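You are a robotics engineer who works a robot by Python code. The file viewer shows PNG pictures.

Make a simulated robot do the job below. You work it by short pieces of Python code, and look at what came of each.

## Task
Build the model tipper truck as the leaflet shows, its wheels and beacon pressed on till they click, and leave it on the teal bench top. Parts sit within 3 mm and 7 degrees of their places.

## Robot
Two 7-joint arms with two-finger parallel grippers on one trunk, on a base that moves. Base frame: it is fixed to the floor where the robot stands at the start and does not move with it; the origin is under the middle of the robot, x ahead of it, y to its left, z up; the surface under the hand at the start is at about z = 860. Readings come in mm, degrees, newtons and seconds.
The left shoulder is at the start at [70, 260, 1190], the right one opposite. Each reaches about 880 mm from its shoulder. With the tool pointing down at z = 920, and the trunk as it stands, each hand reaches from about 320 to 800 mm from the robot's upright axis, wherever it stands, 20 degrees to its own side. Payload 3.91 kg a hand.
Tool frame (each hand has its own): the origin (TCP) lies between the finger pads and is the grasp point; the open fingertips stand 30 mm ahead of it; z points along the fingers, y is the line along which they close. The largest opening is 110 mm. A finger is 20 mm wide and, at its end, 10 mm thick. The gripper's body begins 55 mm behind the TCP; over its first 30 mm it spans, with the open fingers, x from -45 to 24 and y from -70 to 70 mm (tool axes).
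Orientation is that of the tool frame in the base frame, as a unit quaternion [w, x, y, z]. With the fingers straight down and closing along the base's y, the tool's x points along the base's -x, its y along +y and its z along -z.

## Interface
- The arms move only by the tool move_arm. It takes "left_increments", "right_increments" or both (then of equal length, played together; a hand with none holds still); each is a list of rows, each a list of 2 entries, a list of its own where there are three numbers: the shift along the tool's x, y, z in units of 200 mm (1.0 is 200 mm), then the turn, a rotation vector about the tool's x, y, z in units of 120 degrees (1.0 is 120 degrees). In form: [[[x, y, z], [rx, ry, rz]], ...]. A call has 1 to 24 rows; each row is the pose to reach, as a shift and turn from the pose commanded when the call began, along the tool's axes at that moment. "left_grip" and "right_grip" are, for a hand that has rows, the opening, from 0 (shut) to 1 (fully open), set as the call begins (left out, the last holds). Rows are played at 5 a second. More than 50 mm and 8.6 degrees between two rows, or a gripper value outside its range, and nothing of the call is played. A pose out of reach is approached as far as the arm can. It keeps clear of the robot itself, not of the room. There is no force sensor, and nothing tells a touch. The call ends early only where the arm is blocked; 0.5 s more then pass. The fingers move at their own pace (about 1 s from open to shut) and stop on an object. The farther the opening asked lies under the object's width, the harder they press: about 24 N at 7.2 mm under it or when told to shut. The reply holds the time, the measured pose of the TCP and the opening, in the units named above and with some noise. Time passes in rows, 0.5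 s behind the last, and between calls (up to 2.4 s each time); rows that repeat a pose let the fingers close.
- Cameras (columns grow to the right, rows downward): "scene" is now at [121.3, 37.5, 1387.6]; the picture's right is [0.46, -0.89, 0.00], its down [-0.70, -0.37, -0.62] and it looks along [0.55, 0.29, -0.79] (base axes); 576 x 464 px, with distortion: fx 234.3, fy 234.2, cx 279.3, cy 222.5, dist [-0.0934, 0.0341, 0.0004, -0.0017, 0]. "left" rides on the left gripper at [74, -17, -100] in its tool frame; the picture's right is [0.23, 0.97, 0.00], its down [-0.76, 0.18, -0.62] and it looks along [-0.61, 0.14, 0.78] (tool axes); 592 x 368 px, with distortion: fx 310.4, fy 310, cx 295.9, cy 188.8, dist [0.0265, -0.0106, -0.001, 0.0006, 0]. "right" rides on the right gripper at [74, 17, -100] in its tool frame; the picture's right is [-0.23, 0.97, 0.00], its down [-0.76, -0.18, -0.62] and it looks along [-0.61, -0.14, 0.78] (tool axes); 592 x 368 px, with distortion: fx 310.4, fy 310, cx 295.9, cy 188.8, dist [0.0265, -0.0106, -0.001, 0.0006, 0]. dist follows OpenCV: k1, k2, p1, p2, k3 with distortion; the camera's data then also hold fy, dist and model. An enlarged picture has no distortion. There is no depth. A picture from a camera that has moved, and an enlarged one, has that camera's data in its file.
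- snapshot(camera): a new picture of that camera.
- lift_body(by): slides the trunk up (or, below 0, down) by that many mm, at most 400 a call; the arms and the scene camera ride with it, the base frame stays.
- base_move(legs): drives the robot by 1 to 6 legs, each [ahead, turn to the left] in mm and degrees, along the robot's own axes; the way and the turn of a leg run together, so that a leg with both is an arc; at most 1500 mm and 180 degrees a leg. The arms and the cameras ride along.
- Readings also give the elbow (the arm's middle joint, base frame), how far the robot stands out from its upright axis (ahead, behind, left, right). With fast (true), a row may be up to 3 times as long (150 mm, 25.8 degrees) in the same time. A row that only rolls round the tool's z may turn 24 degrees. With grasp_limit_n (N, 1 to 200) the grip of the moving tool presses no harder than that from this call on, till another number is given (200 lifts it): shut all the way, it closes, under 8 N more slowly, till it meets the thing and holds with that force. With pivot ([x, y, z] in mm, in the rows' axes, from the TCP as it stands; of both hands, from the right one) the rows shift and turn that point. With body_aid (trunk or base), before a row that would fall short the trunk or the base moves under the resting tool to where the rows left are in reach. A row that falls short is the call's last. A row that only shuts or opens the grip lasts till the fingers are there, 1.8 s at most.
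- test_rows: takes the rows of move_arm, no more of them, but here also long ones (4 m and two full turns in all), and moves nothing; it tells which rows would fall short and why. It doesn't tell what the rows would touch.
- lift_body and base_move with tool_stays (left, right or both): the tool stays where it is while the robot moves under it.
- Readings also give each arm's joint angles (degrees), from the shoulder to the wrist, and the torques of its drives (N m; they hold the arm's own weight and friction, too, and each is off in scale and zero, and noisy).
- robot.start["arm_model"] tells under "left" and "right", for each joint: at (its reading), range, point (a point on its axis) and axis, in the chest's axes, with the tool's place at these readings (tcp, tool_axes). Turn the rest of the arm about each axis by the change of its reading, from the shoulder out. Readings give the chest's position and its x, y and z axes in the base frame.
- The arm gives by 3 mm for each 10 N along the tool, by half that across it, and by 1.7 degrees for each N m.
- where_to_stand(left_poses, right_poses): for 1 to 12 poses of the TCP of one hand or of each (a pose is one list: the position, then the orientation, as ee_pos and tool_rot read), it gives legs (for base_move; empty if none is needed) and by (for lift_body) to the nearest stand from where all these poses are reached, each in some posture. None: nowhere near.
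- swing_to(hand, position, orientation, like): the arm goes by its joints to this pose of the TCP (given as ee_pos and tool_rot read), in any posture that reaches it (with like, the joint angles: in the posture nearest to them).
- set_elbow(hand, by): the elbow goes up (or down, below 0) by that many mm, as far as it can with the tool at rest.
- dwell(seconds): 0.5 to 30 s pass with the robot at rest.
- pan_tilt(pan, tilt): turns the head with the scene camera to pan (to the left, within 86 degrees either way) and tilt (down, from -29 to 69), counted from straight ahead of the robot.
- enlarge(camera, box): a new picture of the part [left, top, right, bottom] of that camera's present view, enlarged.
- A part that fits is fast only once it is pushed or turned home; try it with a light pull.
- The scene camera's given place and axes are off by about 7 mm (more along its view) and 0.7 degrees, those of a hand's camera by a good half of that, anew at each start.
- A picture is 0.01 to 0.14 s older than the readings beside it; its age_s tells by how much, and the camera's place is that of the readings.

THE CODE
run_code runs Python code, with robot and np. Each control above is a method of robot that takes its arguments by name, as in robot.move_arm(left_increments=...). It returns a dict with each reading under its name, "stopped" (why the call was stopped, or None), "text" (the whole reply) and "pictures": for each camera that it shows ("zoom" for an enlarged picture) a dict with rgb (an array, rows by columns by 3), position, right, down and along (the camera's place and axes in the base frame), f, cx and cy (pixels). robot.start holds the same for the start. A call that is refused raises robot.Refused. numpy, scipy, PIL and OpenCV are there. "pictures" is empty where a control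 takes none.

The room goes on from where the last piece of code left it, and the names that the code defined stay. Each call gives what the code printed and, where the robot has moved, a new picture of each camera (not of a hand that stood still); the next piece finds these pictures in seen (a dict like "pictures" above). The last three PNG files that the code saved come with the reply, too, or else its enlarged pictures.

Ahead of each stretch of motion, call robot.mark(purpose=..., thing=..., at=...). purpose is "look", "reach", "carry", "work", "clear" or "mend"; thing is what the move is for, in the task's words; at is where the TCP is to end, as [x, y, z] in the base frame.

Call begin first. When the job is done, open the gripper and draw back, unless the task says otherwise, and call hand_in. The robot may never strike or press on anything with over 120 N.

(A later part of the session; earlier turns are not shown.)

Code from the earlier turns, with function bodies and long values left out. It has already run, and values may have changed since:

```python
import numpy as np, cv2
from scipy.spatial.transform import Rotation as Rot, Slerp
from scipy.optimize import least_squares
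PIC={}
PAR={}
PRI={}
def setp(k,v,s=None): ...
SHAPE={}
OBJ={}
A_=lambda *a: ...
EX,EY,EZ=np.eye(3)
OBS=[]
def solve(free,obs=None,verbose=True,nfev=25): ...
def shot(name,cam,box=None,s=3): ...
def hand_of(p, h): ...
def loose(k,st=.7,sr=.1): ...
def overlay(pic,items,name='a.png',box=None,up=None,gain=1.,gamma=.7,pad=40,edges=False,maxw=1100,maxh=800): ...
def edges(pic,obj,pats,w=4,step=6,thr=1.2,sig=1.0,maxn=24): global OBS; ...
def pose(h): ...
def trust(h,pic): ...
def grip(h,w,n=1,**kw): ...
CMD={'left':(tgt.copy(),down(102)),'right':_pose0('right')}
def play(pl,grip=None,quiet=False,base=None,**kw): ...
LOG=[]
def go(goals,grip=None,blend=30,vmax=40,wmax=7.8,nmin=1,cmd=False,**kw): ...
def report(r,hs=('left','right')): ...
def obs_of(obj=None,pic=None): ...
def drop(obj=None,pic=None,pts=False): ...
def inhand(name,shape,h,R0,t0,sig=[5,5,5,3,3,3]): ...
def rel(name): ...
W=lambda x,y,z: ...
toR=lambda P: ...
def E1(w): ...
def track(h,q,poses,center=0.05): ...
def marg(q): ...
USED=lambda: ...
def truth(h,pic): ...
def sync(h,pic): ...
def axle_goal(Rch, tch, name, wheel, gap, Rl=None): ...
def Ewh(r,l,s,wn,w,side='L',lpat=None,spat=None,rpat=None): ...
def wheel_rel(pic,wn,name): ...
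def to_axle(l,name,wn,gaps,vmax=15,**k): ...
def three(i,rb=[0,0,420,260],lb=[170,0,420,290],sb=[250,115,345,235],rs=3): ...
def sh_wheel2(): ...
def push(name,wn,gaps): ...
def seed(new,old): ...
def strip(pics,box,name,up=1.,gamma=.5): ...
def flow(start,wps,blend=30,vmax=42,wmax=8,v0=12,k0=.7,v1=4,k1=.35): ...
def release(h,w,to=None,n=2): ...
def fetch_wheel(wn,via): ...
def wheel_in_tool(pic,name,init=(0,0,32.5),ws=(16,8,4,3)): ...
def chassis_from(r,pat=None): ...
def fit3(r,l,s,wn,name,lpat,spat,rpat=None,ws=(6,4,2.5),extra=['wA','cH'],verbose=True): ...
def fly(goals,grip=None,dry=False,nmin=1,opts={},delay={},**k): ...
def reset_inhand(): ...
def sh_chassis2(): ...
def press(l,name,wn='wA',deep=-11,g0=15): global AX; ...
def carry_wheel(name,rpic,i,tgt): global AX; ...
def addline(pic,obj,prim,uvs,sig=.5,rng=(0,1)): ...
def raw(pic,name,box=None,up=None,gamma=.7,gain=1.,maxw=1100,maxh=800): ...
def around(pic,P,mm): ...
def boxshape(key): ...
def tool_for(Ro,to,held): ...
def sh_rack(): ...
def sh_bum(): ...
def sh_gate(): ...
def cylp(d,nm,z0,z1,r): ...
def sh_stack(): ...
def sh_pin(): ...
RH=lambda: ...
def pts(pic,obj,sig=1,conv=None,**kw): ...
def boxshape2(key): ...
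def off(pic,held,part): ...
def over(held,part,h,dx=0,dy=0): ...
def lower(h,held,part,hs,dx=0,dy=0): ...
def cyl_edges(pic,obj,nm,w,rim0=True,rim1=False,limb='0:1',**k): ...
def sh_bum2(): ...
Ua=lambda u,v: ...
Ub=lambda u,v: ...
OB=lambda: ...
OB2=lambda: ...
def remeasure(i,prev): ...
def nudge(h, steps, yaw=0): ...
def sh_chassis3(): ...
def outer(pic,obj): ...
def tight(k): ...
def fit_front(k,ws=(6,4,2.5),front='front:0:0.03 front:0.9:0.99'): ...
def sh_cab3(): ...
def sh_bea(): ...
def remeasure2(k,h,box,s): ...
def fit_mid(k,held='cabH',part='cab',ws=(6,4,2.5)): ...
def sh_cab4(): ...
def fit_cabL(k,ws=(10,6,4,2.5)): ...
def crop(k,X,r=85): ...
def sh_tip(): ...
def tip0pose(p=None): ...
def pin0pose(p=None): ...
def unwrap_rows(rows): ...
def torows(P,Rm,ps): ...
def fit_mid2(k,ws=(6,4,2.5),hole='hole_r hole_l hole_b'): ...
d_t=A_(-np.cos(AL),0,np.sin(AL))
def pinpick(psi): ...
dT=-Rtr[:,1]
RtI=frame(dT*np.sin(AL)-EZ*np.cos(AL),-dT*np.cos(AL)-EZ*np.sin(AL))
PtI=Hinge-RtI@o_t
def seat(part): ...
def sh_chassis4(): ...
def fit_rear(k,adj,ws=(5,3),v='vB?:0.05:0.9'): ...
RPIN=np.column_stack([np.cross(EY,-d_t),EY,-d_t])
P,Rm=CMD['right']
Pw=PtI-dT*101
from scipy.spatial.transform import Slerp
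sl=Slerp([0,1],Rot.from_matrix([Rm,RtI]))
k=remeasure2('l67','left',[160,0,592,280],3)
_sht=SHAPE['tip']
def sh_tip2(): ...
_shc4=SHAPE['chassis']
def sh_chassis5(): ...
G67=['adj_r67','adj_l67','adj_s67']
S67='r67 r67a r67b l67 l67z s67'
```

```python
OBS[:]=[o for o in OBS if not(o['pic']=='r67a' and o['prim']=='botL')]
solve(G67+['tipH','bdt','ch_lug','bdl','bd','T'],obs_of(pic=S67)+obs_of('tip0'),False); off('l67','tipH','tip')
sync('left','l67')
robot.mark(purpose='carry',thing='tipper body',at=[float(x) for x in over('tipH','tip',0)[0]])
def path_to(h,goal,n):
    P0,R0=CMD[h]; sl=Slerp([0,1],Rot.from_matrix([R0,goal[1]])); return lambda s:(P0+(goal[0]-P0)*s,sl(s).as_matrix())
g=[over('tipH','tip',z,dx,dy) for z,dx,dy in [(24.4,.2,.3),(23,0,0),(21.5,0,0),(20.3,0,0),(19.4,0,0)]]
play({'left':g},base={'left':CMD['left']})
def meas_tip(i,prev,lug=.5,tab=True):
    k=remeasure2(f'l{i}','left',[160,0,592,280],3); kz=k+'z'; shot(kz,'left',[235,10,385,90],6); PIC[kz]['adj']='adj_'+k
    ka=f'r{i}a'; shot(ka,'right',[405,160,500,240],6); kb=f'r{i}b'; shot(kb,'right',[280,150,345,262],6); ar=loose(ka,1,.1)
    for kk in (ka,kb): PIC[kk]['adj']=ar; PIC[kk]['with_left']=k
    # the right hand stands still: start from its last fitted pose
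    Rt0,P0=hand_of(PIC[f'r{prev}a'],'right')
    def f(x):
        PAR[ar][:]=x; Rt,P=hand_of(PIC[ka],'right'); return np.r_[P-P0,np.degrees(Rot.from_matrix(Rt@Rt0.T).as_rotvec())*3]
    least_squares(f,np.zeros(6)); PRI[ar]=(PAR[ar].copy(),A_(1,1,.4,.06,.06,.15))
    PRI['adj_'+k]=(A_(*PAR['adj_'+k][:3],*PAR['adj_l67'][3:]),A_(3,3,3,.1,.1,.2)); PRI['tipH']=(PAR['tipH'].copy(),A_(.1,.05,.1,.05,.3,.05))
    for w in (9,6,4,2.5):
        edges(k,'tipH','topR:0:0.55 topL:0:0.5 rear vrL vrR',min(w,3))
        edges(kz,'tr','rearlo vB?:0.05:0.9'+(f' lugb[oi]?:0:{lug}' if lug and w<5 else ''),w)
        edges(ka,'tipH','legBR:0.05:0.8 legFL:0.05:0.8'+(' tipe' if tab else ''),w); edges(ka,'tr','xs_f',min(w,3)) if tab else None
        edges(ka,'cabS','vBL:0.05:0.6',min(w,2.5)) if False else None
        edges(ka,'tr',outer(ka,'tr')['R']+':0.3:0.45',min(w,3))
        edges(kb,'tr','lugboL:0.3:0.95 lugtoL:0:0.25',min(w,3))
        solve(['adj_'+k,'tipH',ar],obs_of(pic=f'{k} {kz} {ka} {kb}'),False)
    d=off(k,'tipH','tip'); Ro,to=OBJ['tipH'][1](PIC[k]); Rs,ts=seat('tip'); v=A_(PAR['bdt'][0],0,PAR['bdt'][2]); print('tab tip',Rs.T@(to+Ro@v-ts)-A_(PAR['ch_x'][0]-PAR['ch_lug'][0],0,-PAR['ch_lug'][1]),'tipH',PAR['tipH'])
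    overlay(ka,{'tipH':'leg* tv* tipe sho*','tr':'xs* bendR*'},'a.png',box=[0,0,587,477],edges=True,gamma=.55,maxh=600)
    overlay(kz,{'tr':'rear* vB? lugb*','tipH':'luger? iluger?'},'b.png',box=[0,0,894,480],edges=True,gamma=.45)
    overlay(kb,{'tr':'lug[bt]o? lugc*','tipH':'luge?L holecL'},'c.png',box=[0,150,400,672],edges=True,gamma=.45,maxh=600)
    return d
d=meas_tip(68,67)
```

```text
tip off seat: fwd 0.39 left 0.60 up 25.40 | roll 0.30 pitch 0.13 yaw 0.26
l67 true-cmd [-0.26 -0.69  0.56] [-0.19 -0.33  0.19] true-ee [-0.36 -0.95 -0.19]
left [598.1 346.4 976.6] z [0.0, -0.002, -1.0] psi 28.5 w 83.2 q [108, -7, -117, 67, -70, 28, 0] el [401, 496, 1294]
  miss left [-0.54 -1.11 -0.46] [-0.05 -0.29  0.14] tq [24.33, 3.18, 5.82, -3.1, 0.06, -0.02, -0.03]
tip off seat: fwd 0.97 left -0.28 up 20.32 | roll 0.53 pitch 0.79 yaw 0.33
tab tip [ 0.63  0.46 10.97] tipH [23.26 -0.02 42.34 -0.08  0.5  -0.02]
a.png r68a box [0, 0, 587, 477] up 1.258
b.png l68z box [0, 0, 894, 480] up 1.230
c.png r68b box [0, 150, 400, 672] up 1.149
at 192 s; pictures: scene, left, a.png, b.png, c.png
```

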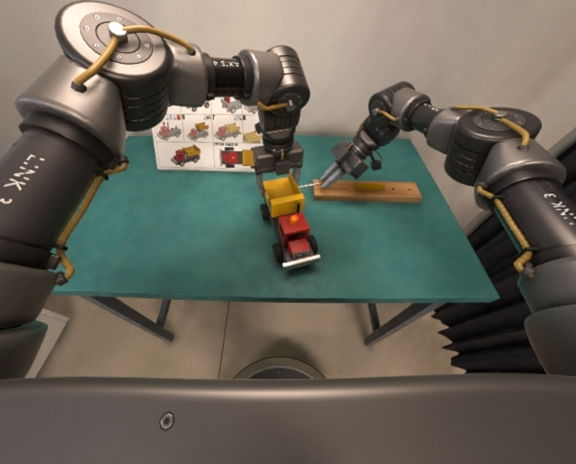

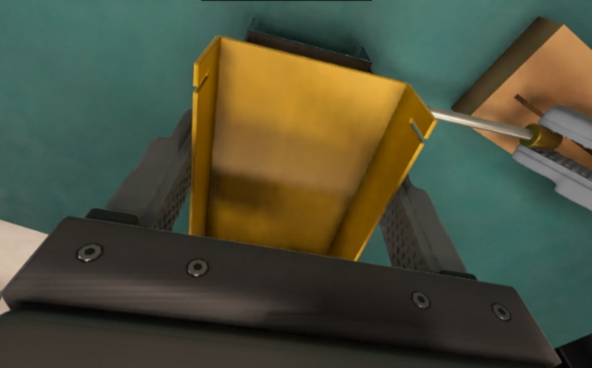

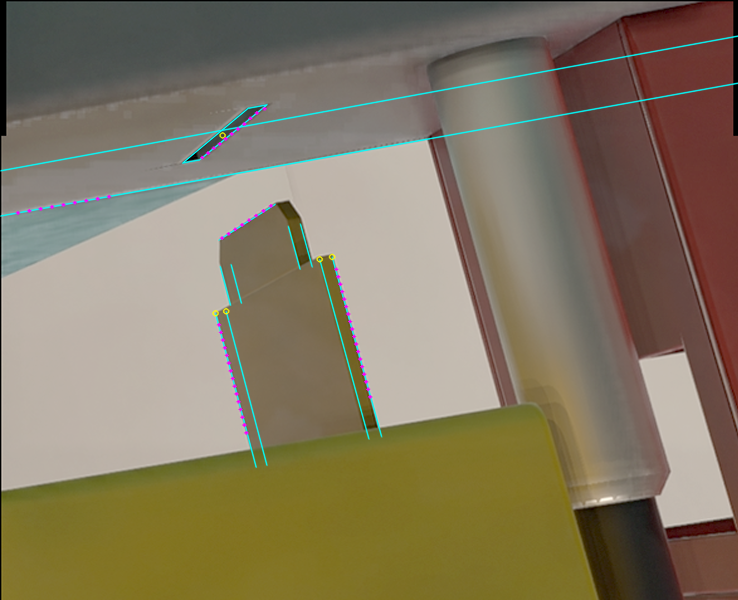

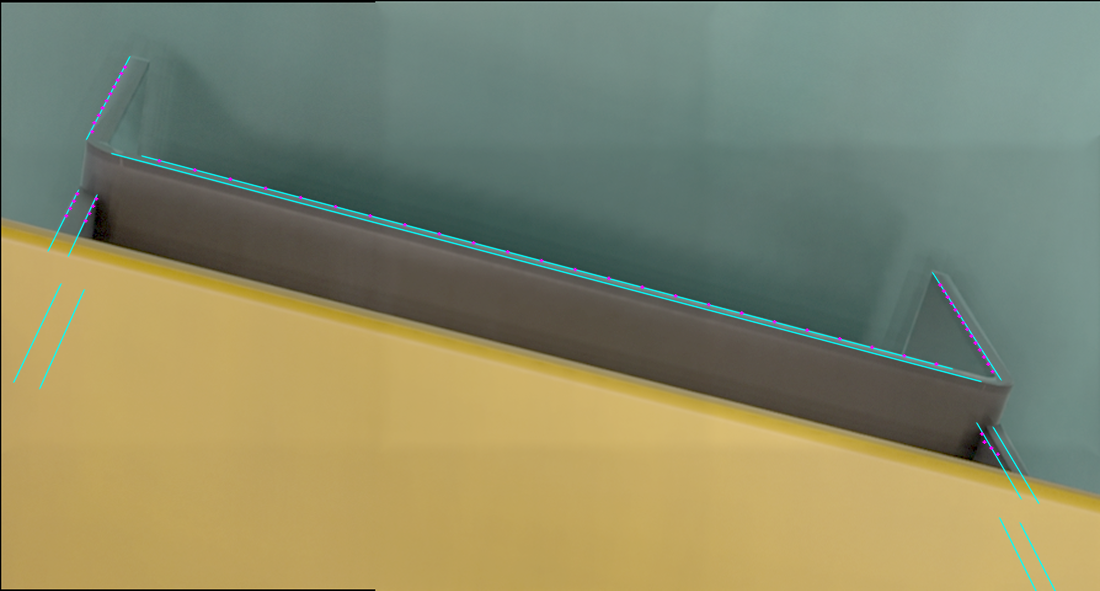

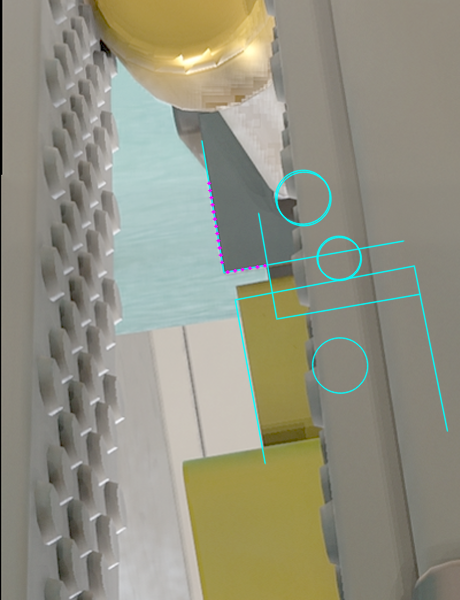

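```python
def refit_tip(i,picks=None,lug=.5,tab=True,blug=True,ws=(4,2.5)):
    k=f'l{i}'; kz=k+'z'; ka=f'r{i}a'; kb=f'r{i}b'; ar='adj_'+ka; S=f'{k} {kz} {ka} {kb}'; F=['adj_'+k,'tipH',ar]
    if picks:
        drop('tr',kz); drop('tipH',ka+' '+kb)
        for pic,obj,kw in picks: pts(pic,obj,.7,**kw)
        solve(F,obs_of(pic=S),False)
    for w in ws:
        edges(k,'tipH','topR:0:0.55 topL:0:0.5 rear vrL vrR',min(w,3))
        edges(kz,'tr','rearlo vB?:0.05:0.9'+(f' lugb[oi]?:0:{lug}' if lug and w<5 else ''),w)
        edges(ka,'tipH','legBR:0.05:0.8 legFL:0.05:0.8'+(' tipe' if tab else ''),w)
        if blug: edges(kb,'tipH',blug if isinstance(blug,str) else 'lugerL:0.05:0.8 lugebL:0:0.3',w)
        solve(F,obs_of(pic=S),False)
    d=off(k,'tipH','tip'); Ro,to=OBJ['tipH'][1](PIC[k]); Rs,ts=seat('tip'); v=A_(PAR['bdt'][0],0,PAR['bdt'][2]); print('tab tip',Rs.T@(to+Ro@v-ts)-A_(PAR['ch_x'][0]-PAR['ch_lug'][0],0,-PAR['ch_lug'][1]),'tipH',PAR['tipH'])
    overlay(ka,{'tipH':'leg* tv* tipe sho*','tr':'xs* bendR*'},'a.png',box=[0,0,587,477],edges=True,gamma=.55,maxh=600)
    overlay(kz,{'tr':'rear* vB? lugb*','tipH':'luger? iluger?'},'b.png',box=[0,0,894,480],edges=True,gamma=.45)
    overlay(kb,{'tr':'lug[bt]o? lugc*','tipH':'luge?L holecL'},'c.png',box=[0,150,400,672],edges=True,gamma=.45,maxh=600)
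    return d
d=refit_tip(68,[('l68z','tr',dict(bBR=(131,58),bBL=(946,273))),('r68b','tipH',dict(lugrL=(236,286))),('r68a','tipH',dict(shoFL=(333,257),shoBR=(216,313)))])
```

```text
tip off seat: fwd 1.18 left -0.41 up 18.87 | roll 0.38 pitch 0.10 yaw 0.24
tab tip [ 1.06  0.12 10.73] tipH [23.18 -0.02 42.34 -0.07  0.29 -0.01]
a.png r68a box [0, 0, 587, 477] up 1.258
b.png l68z box [0, 0, 894, 480] up 1.230
c.png r68b box [0, 150, 400, 672] up 1.149
at 192 s; pictures: a.png, b.png, c.png
```

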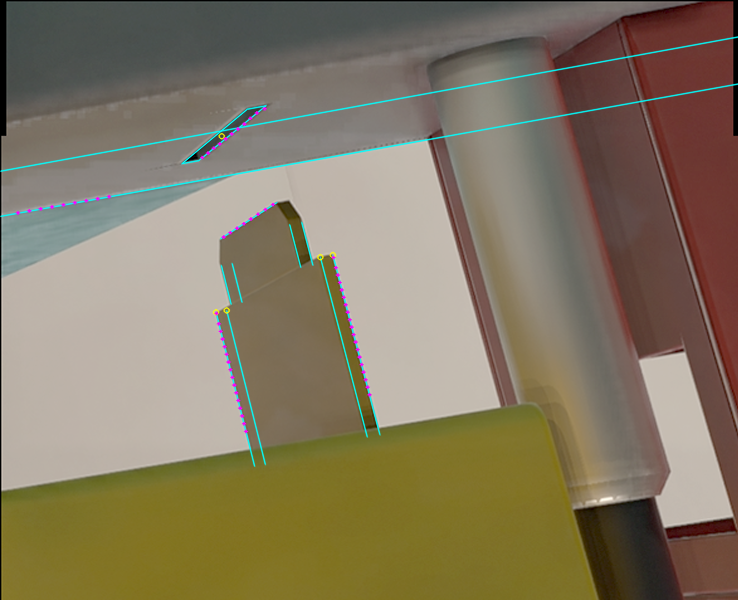

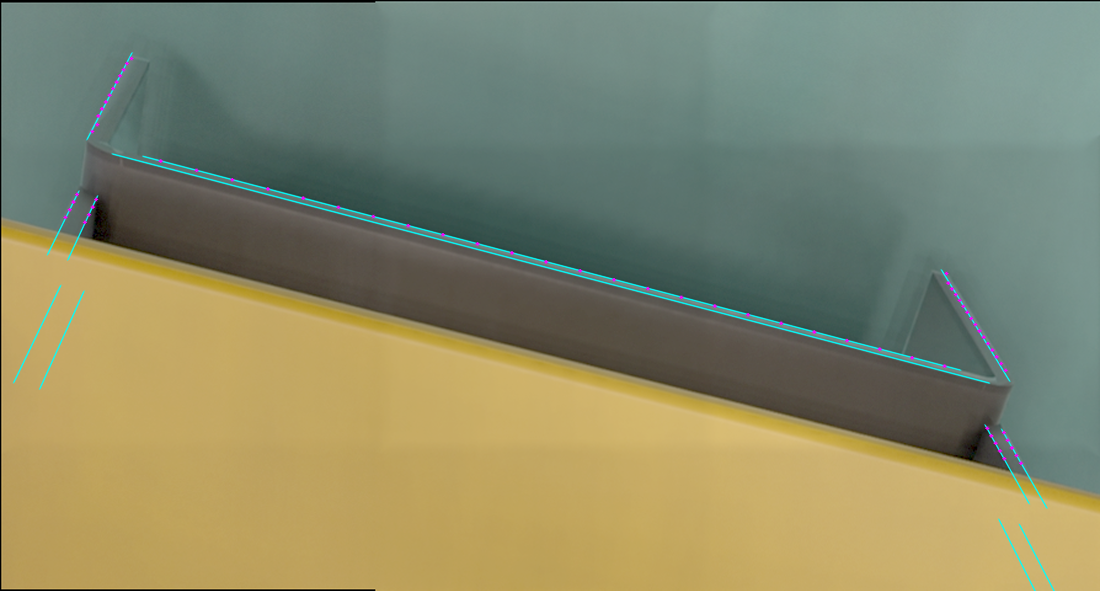

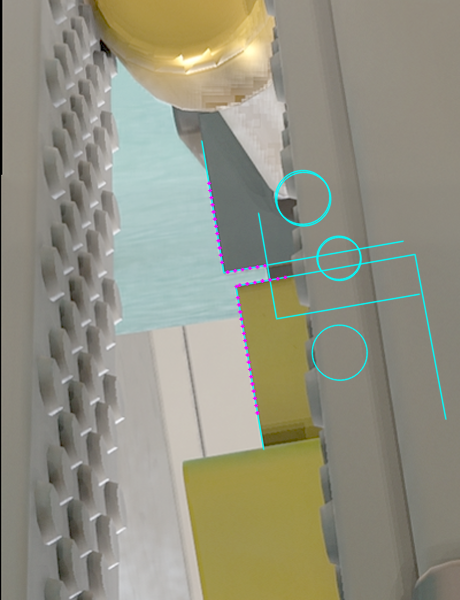

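```python
nudge('left',[(-0.4,0.25,-0.3),(-0.75,0.33,-0.8),(-0.8,0.33,-1.5),(-0.8,0.33,-2.2),(-0.8,0.33,-2.8)])
def shots_tip(i,prev):
    k=remeasure2(f'l{i}','left',[160,0,592,280],3); kz=k+'z'; shot(kz,'left',[235,10,385,90],6); PIC[kz]['adj']='adj_'+k
    ka=f'r{i}a'; shot(ka,'right',[405,160,500,240],6); kb=f'r{i}b'; shot(kb,'right',[280,150,345,262],6); ar=loose(ka,1,.1)
    for kk in (ka,kb): PIC[kk]['adj']=ar; PIC[kk]['with_left']=k
    Rt0,P0=hand_of(PIC[f'r{prev}a'],'right')
    def f(x):
        PAR[ar][:]=x; Rt,P=hand_of(PIC[ka],'right'); return np.r_[P-P0,np.degrees(Rot.from_matrix(Rt@Rt0.T).as_rotvec())*3]
    least_squares(f,np.zeros(6)); PRI[ar]=(PAR[ar].copy(),A_(1,1,.4,.06,.06,.15))
    PRI['adj_'+k]=(A_(*PAR['adj_'+k][:3],*PAR['adj_l67'][3:]),A_(3,3,3,.1,.1,.2)); PRI['tipH']=(PAR['tipH'].copy(),A_(.1,.05,.1,.05,.3,.05))
    for w in (5,3):
        edges(ka,'tr',outer(ka,'tr')['R']+':0.3:0.45',w); edges(kb,'tr','lugboL:0.3:0.95 lugtoL:0:0.25',w); edges(ka,'cabS','vBR:0.05:0.7',3); solve([ar],obs_of('tr cabS',f'{ka} {kb}'),False)
    raw(ka,'a.png',gamma=.55,box=[0,0,587,477]); raw(kz,'b.png',gamma=.45); raw(kb,'c.png',box=[0,150,400,672],gamma=.45)
shots_tip(69,68)
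```

```text
left [598.6 348.4 974.2] z [0.003, 0.003, -1.0] psi 28.6 w 83.2 q [108, -7, -117, 66, -70, 28, 0] el [407, 488, 1288]
  miss left [-0.9   0.8  -0.06] [ 0.23 -0.45  0.25] tq [22.67, 2.03, 4.77, -3.2, 0.06, 0.07, -0.04]
a.png r69a box [0, 0, 587, 477] up 1.677
b.png l69z box [0, 0, 894, 480] up 1.230
c.png r69b box [0, 150, 400, 672] up 1.533
at 194 s; pictures: scene, a.png, b.png, c.png
```

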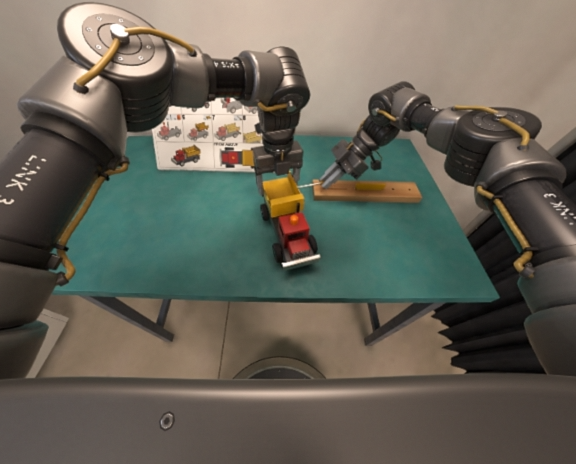

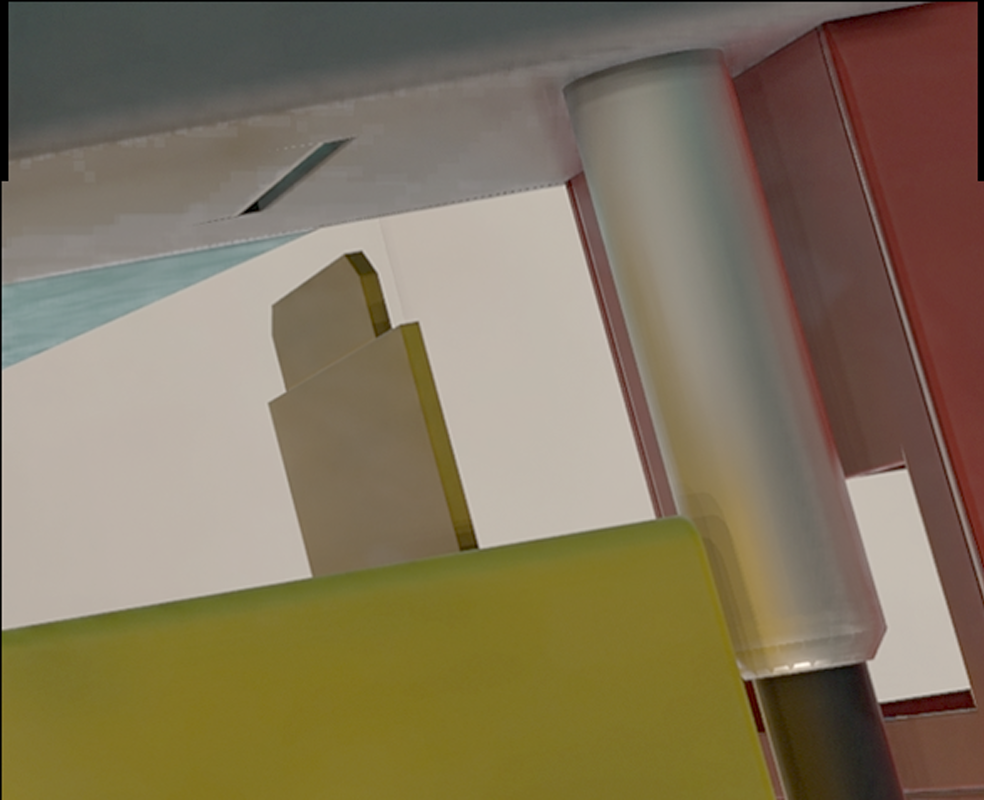

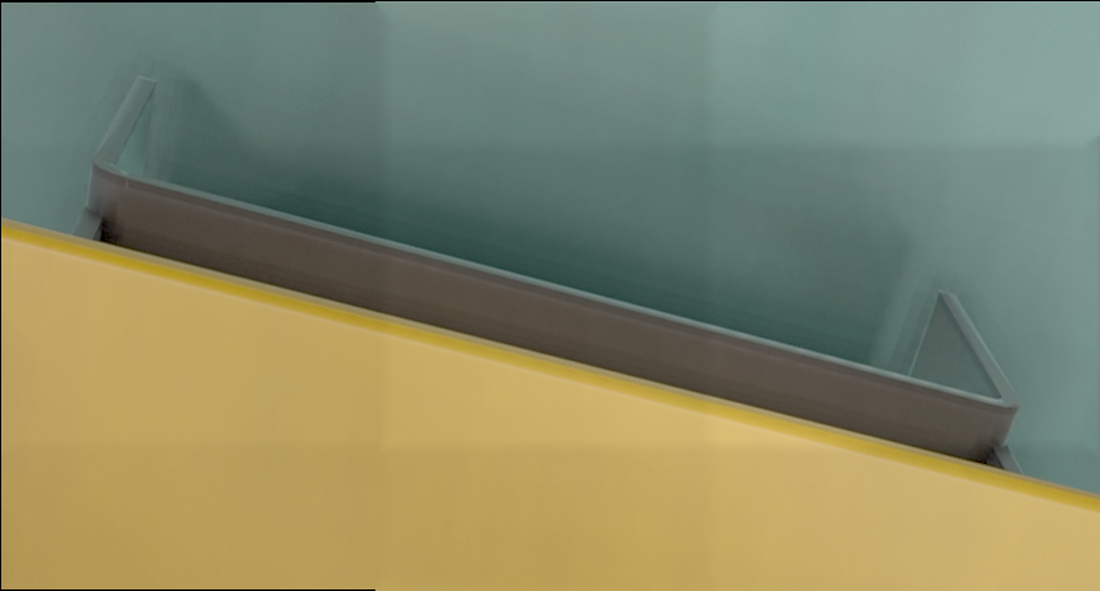

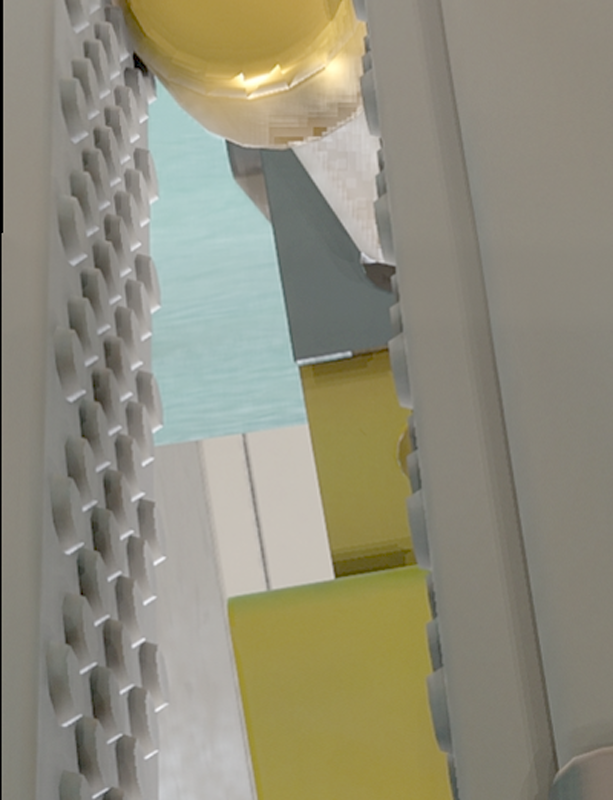

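```python
PRI['adj_r69a']=(PRI['adj_r69a'][0],A_(1.5,1.5,1,.4,.4,.3)); PRI['adj_l69']=(PRI['adj_l69'][0],A_(3,3,3,.4,.4,.3))
drop('tr cabS','r69a r69b')
d=refit_tip(69,[('l69z','tr',dict(bBR=(138,76),bBL=(953,293))),('r69b','tipH',dict(rbL=(229,601))),('r69b','tr',dict(lugpBL=(297,360))),('r69a','tipH',dict(shoFL=(419,322),shoBR=(269,403),tipBR=(273,306),tipFL=(361,252))),('r69a','tr',dict(xs=(294,177))),('r69a','cabS',dict(bBL=(825,23)))],lug=.15,blug='lugerL:0.15:0.8')
print(PAR['adj_r69a'],PRI['adj_r69a'][0],PAR['adj_l69'])
```

```text
tip off seat: fwd 0.30 left -0.97 up 17.48 | roll 0.15 pitch 0.30 yaw 0.26
tab tip [ 0.12 -0.46  8.98] tipH [23.19 -0.02 42.34 -0.07  0.32 -0.  ]
a.png r69a box [0, 0, 587, 477] up 1.258
b.png l69z box [0, 0, 894, 480] up 1.230
c.png r69b box [0, 150, 400, 672] up 1.149
[-0.18 -0.03  0.39 -0.15  0.2  -0.06] [-0.65 -0.71  0.68 -0.25  0.23  0.07] [ 0.78  1.17  0.86 -0.17  0.12 -0.04]
at 194 s; pictures: a.png, b.png, c.png
```

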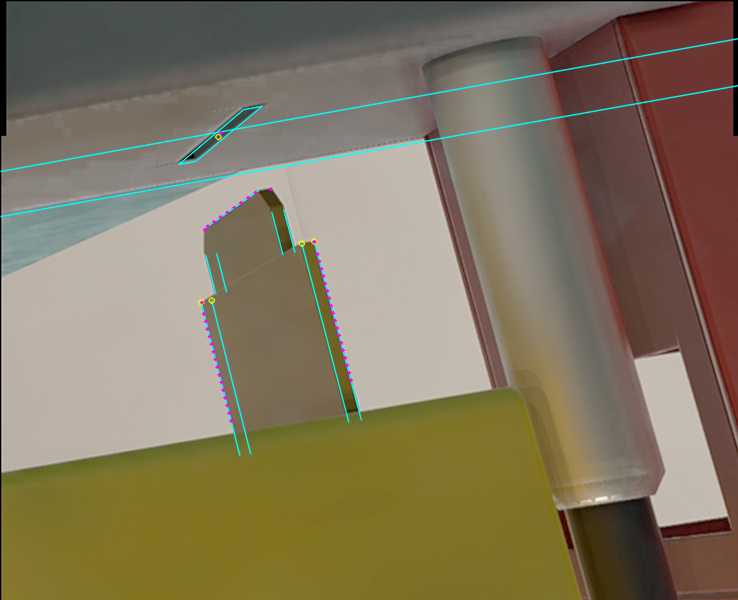

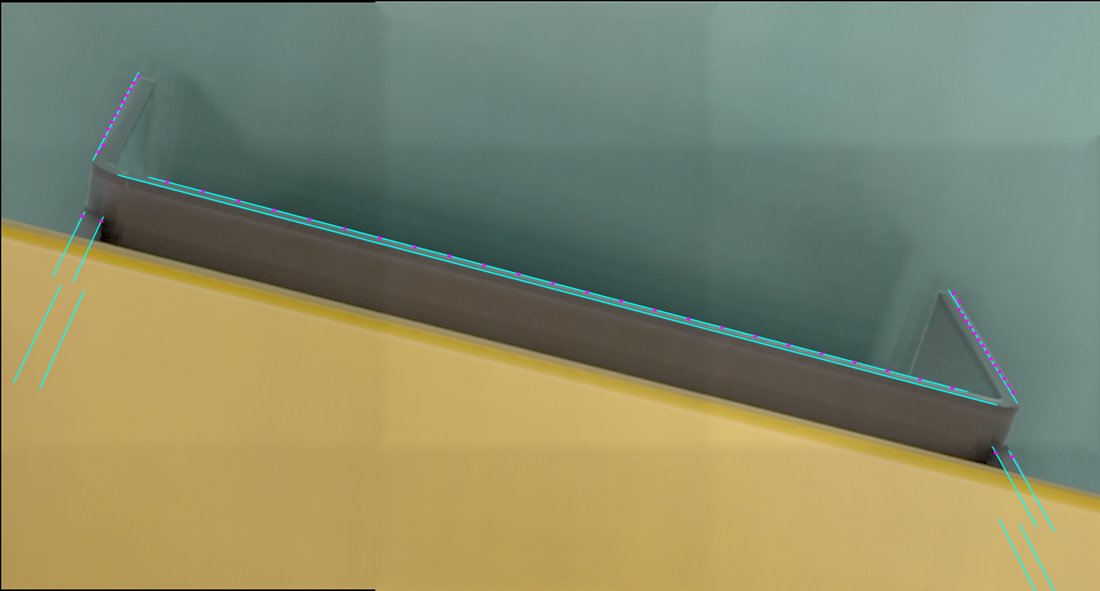

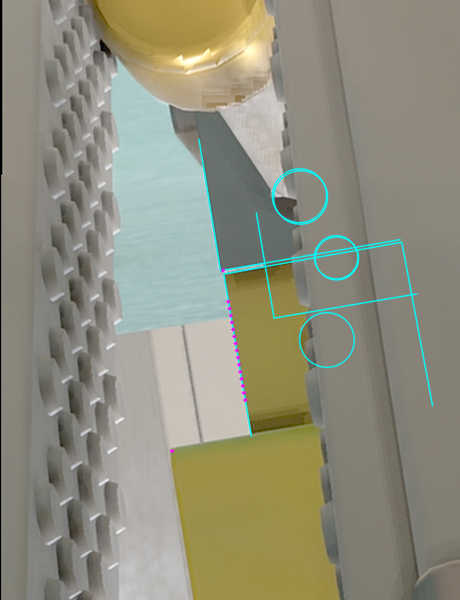

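```python
nudge('left',[(0,0.4,0.5),(0,0.8,0.5),(0,1.05,0.2),(0,1.05,-0.3)])
shots_tip(70,69)
```

```text
left [599.5 347.4 973.3] z [0.0, 0.0, -1.0] psi 28.5 w 83.2 q [108, -7, -117, 66, -70, 28, 0] el [403, 490, 1286]
  miss left [-0.5   0.72 -0.66] [ 0.06 -0.26  0.14] tq [24.05, 3.24, 6.03, -3.17, 0.12, -0.03, 0.01]
a.png r70a box [0, 0, 587, 477] up 1.677
b.png l70z box [0, 0, 894, 480] up 1.230
c.png r70b box [0, 150, 400, 672] up 1.533
at 195 s; pictures: scene, a.png, b.png, c.png
```

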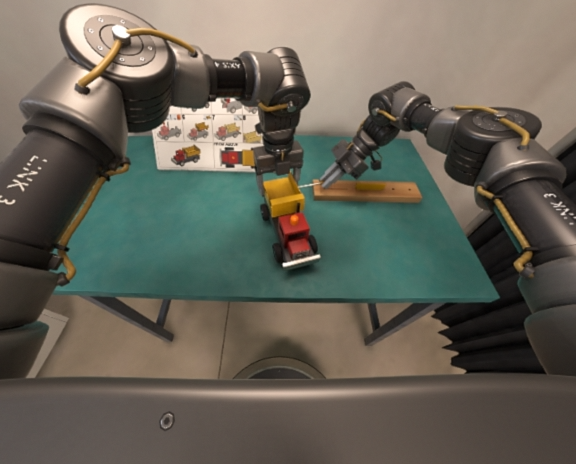

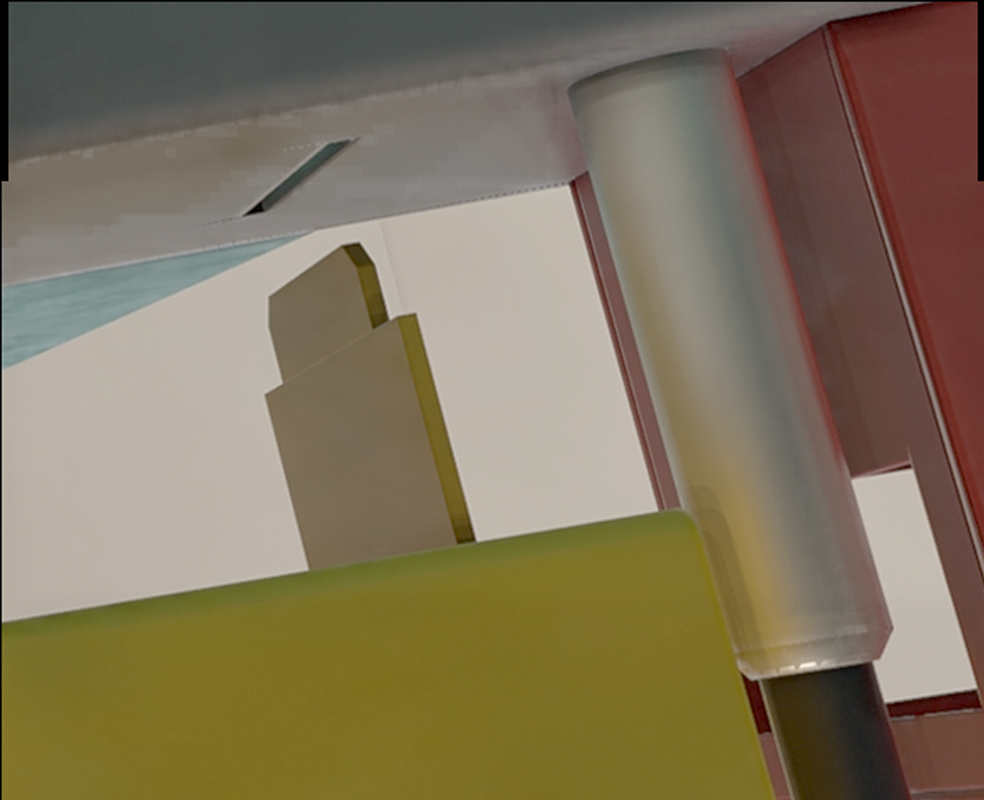

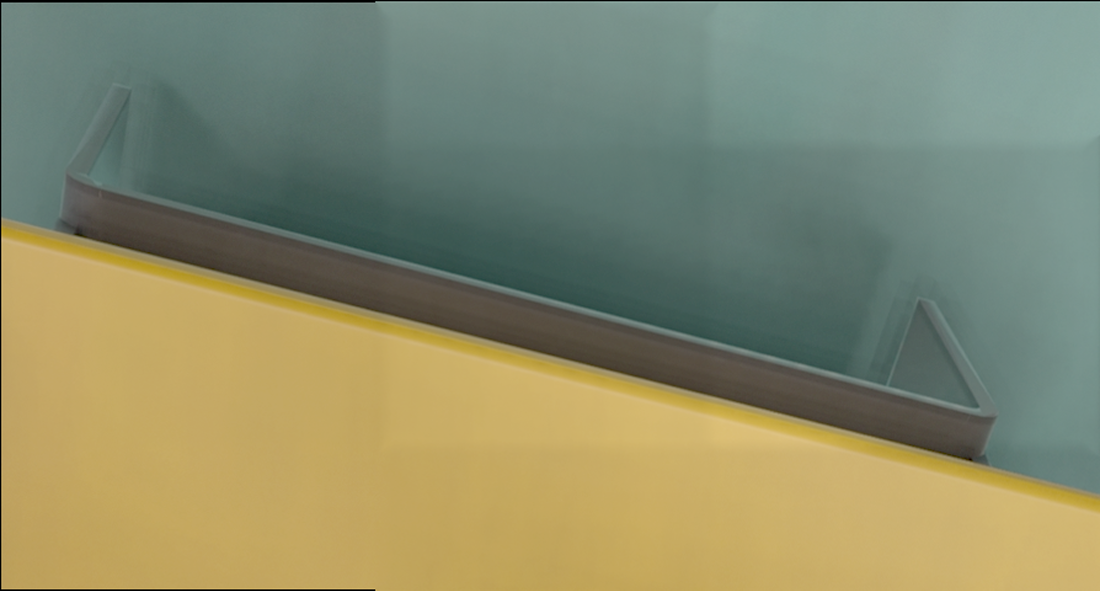

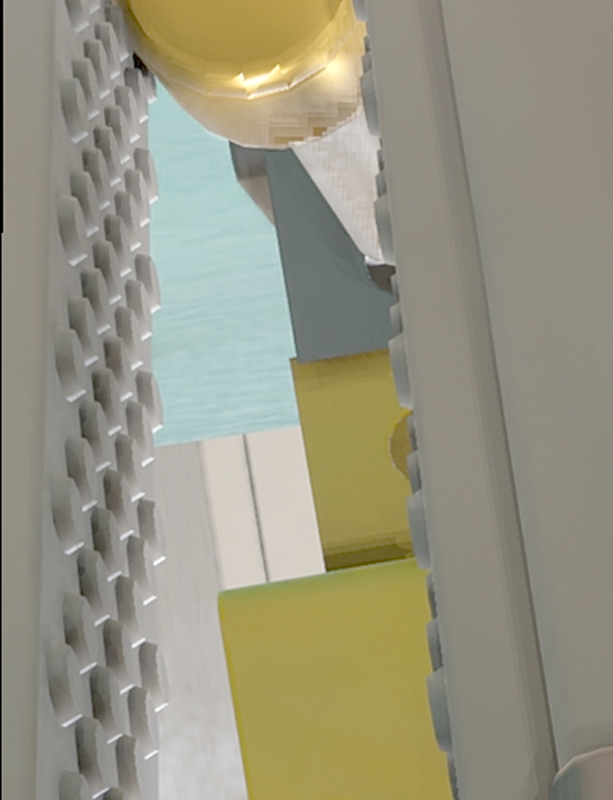

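```python
def pick_tip(i,bBR,bBL,rbL,lugp,shoFL,shoBR,xs,cab,tipBR=None,tipFL=None,**kw):
    PRI[f'adj_r{i}a']=(PRI[f'adj_r{i}a'][0],A_(1.5,1.5,1,.3,.3,.3)); PRI[f'adj_l{i}']=(PRI[f'adj_l{i}'][0],A_(3,3,3,.3,.3,.3)); drop('tr cabS',f'r{i}a r{i}b')
    tp=dict(shoFL=shoFL,shoBR=shoBR); 
    if tipBR: tp.update(tipBR=tipBR,tipFL=tipFL)
    pk=[(f'l{i}z','tr',dict(bBR=bBR,bBL=bBL)),(f'r{i}b','tipH',dict(rbL=rbL)),(f'r{i}b','tr',dict(lugpBL=lugp)),(f'r{i}a','tipH',tp),(f'r{i}a','cabS',dict(bBL=cab))]
    if xs: pk.append((f'r{i}a','tr',dict(xs=xs)))
    return refit_tip(i,pk,**kw)
d=pick_tip(70,(114,85),(932,299),(219,594),(300,362),(415,314),(265,395),(298,178),(829,23),(269,297),(359,243),lug=0,blug='lugerL:0.15:0.8')
print([ (l['left_ee_pos'],l['left_joint angles'],l['chest position']) for l in LOG[-3:]])
```

```text
tip off seat: fwd -0.67 left 0.49 up 16.69 | roll 0.02 pitch 0.26 yaw 0.17
tab tip [-0.84  0.79  8.26] tipH [23.23 -0.01 42.32 -0.08  0.4  -0.  ]
a.png r70a box [0, 0, 587, 477] up 1.258
b.png l70z box [0, 0, 894, 480] up 1.230
c.png r70b box [0, 150, 400, 672] up 1.149
[([598.1, 346.4, 976.6], [108.0, -6.9, -116.9, 66.6, -69.7, 27.8, 0.0], [29.2, 213.4, 1190.7]), ([598.6, 348.4, 974.2], [107.9, -7.1, -117.2, 66.3, -69.8, 27.8, -0.3], [28.8, 213.2, 1190.8]), ([599.5, 347.4, 973.3], [107.7, -7.2, -117.2, 66.0, -69.6, 27.8, -0.4], [29.0, 213.3, 1190.7])]
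at 195 s; pictures: a.png, b.png, c.png
```

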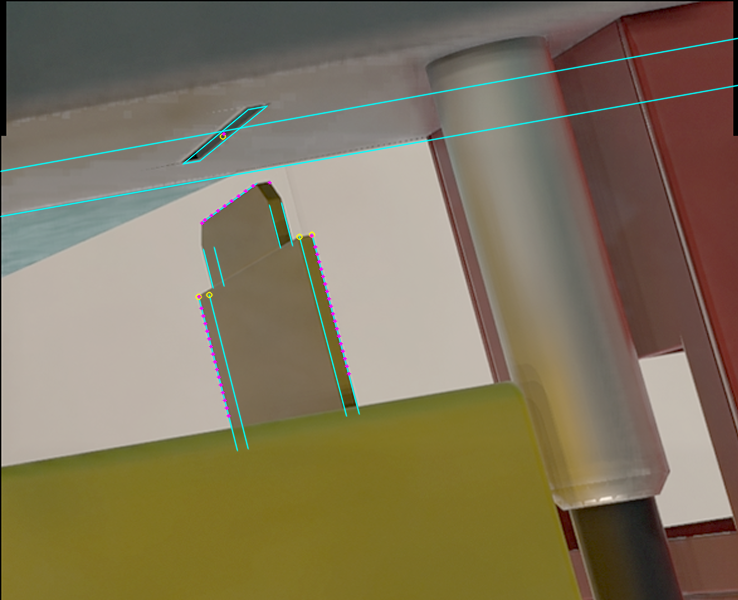

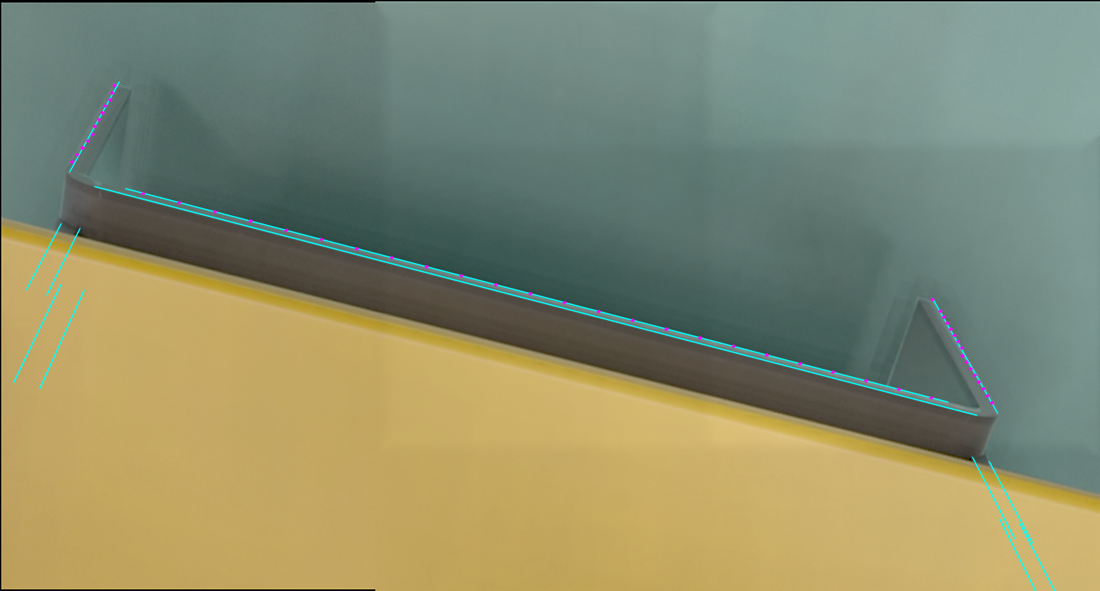

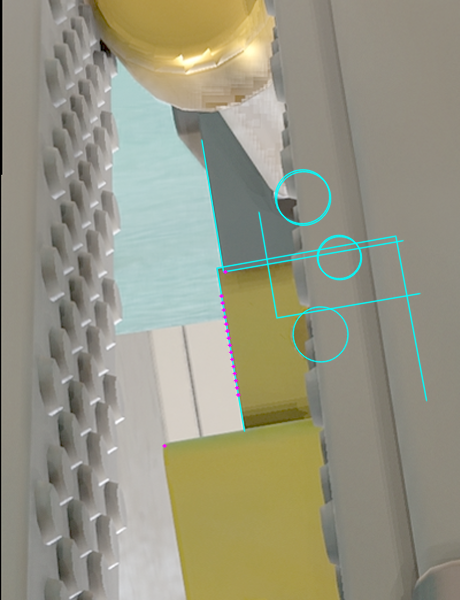

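```python
nudge('left',[(0.1,-0.05,-0.8),(0.3,-0.15,-1.8),(0.5,-0.3,-3),(0.6,-0.35,-4.3),(0.6,-0.35,-5.5),(0.6,-0.35,-6.4)],yaw=-0.1)
shots_tip(71,70)
```

```text
left [598.9 349.  966. ] z [0.0, 0.0, -1.0] psi 28.5 w 83.2 q [107, -7, -117, 66, -69, 27, 0] el [406, 492, 1285]
  miss left [-0.4   2.3  -1.56] [ 0.06 -0.26  0.24] tq [24.08, 2.7, 5.91, -2.91, 0.12, -0.06, -0.01]
a.png r71a box [0, 0, 587, 477] up 1.677
b.png l71z box [0, 0, 894, 480] up 1.230
c.png r71b box [0, 150, 400, 672] up 1.533
at 196 s; pictures: scene, left, a.png, b.png, c.png
```

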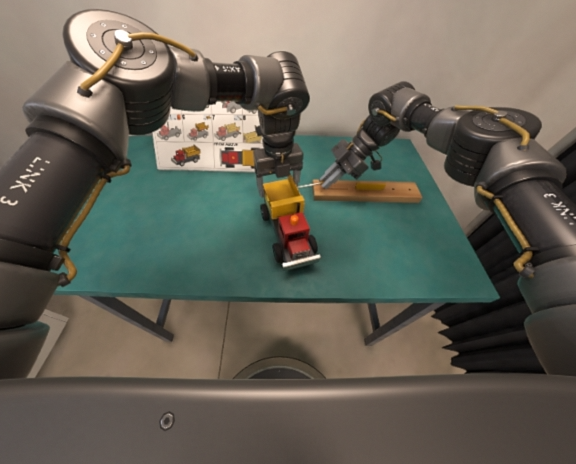

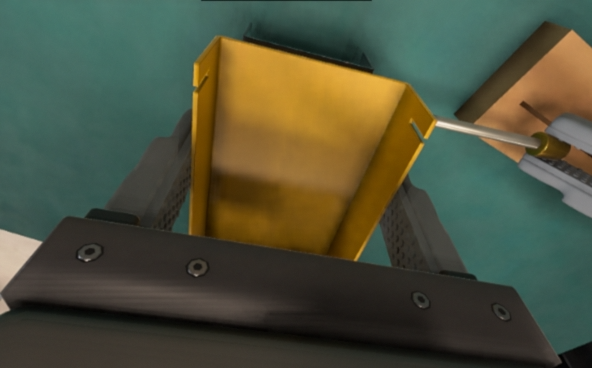

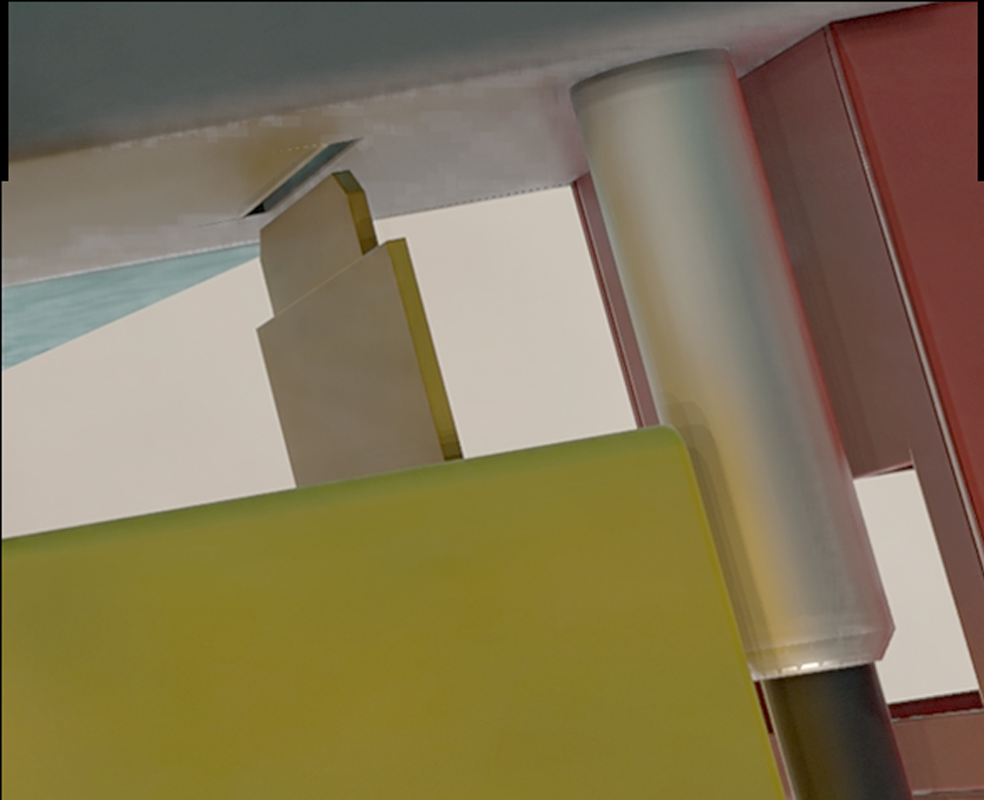

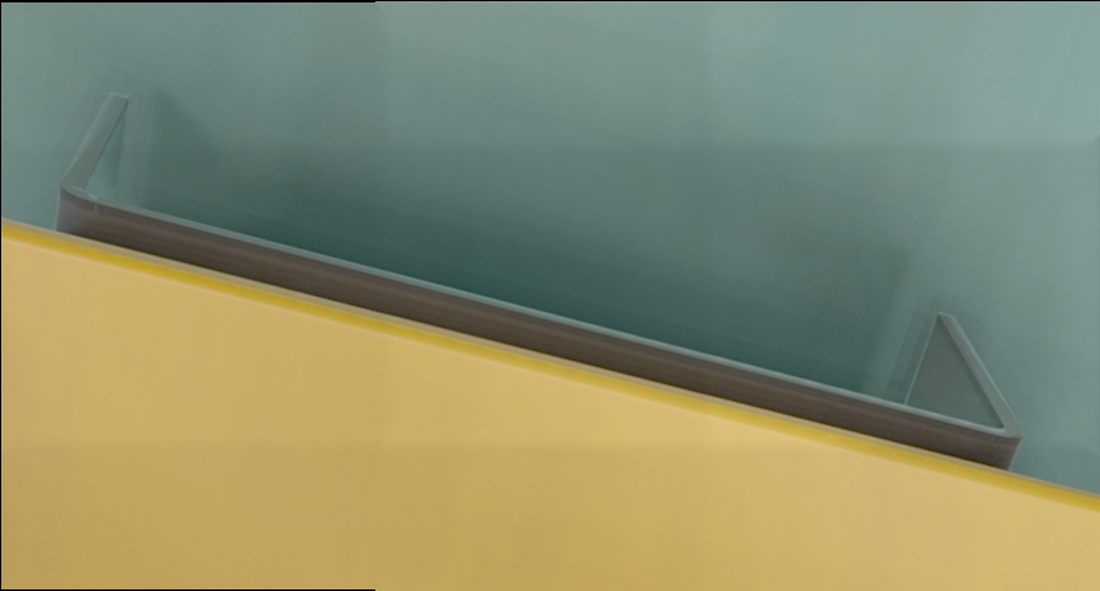

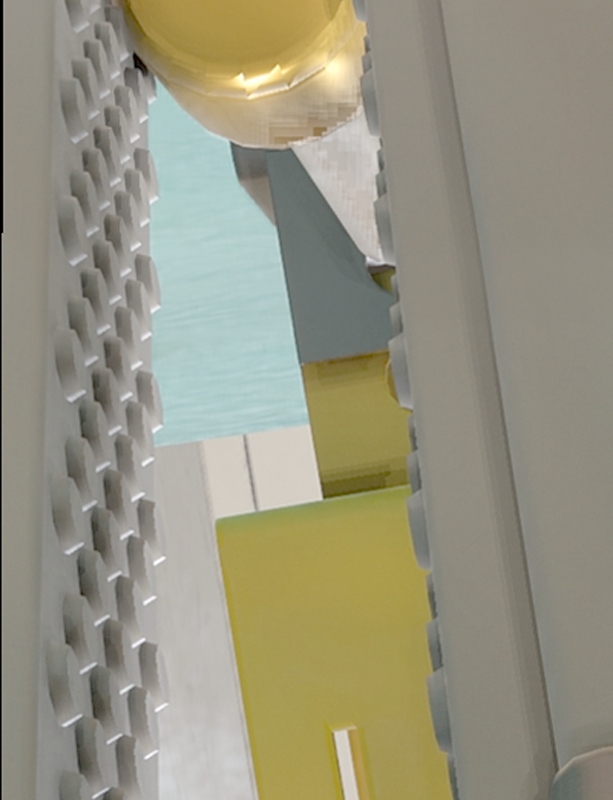

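```python
d=pick_tip(71,(111,93),(953,314),(216,521),(302,364),(405,238),(257,329),(300,179),(831,24),(260,231),(350,171),lug=0,blug='lugerL:0.45:0.85')
```

```text
tip off seat: fwd 0.04 left 0.14 up 10.16 | roll -0.03 pitch 0.22 yaw 0.14
tab tip [-0.11  0.37  1.8 ] tipH [23.23 -0.01 42.32 -0.08  0.37 -0.  ]
a.png r71a box [0, 0, 587, 477] up 1.258
b.png l71z box [0, 0, 894, 480] up 1.230
c.png r71b box [0, 150, 400, 672] up 1.149
at 196 s; pictures: a.png, b.png, c.png
```

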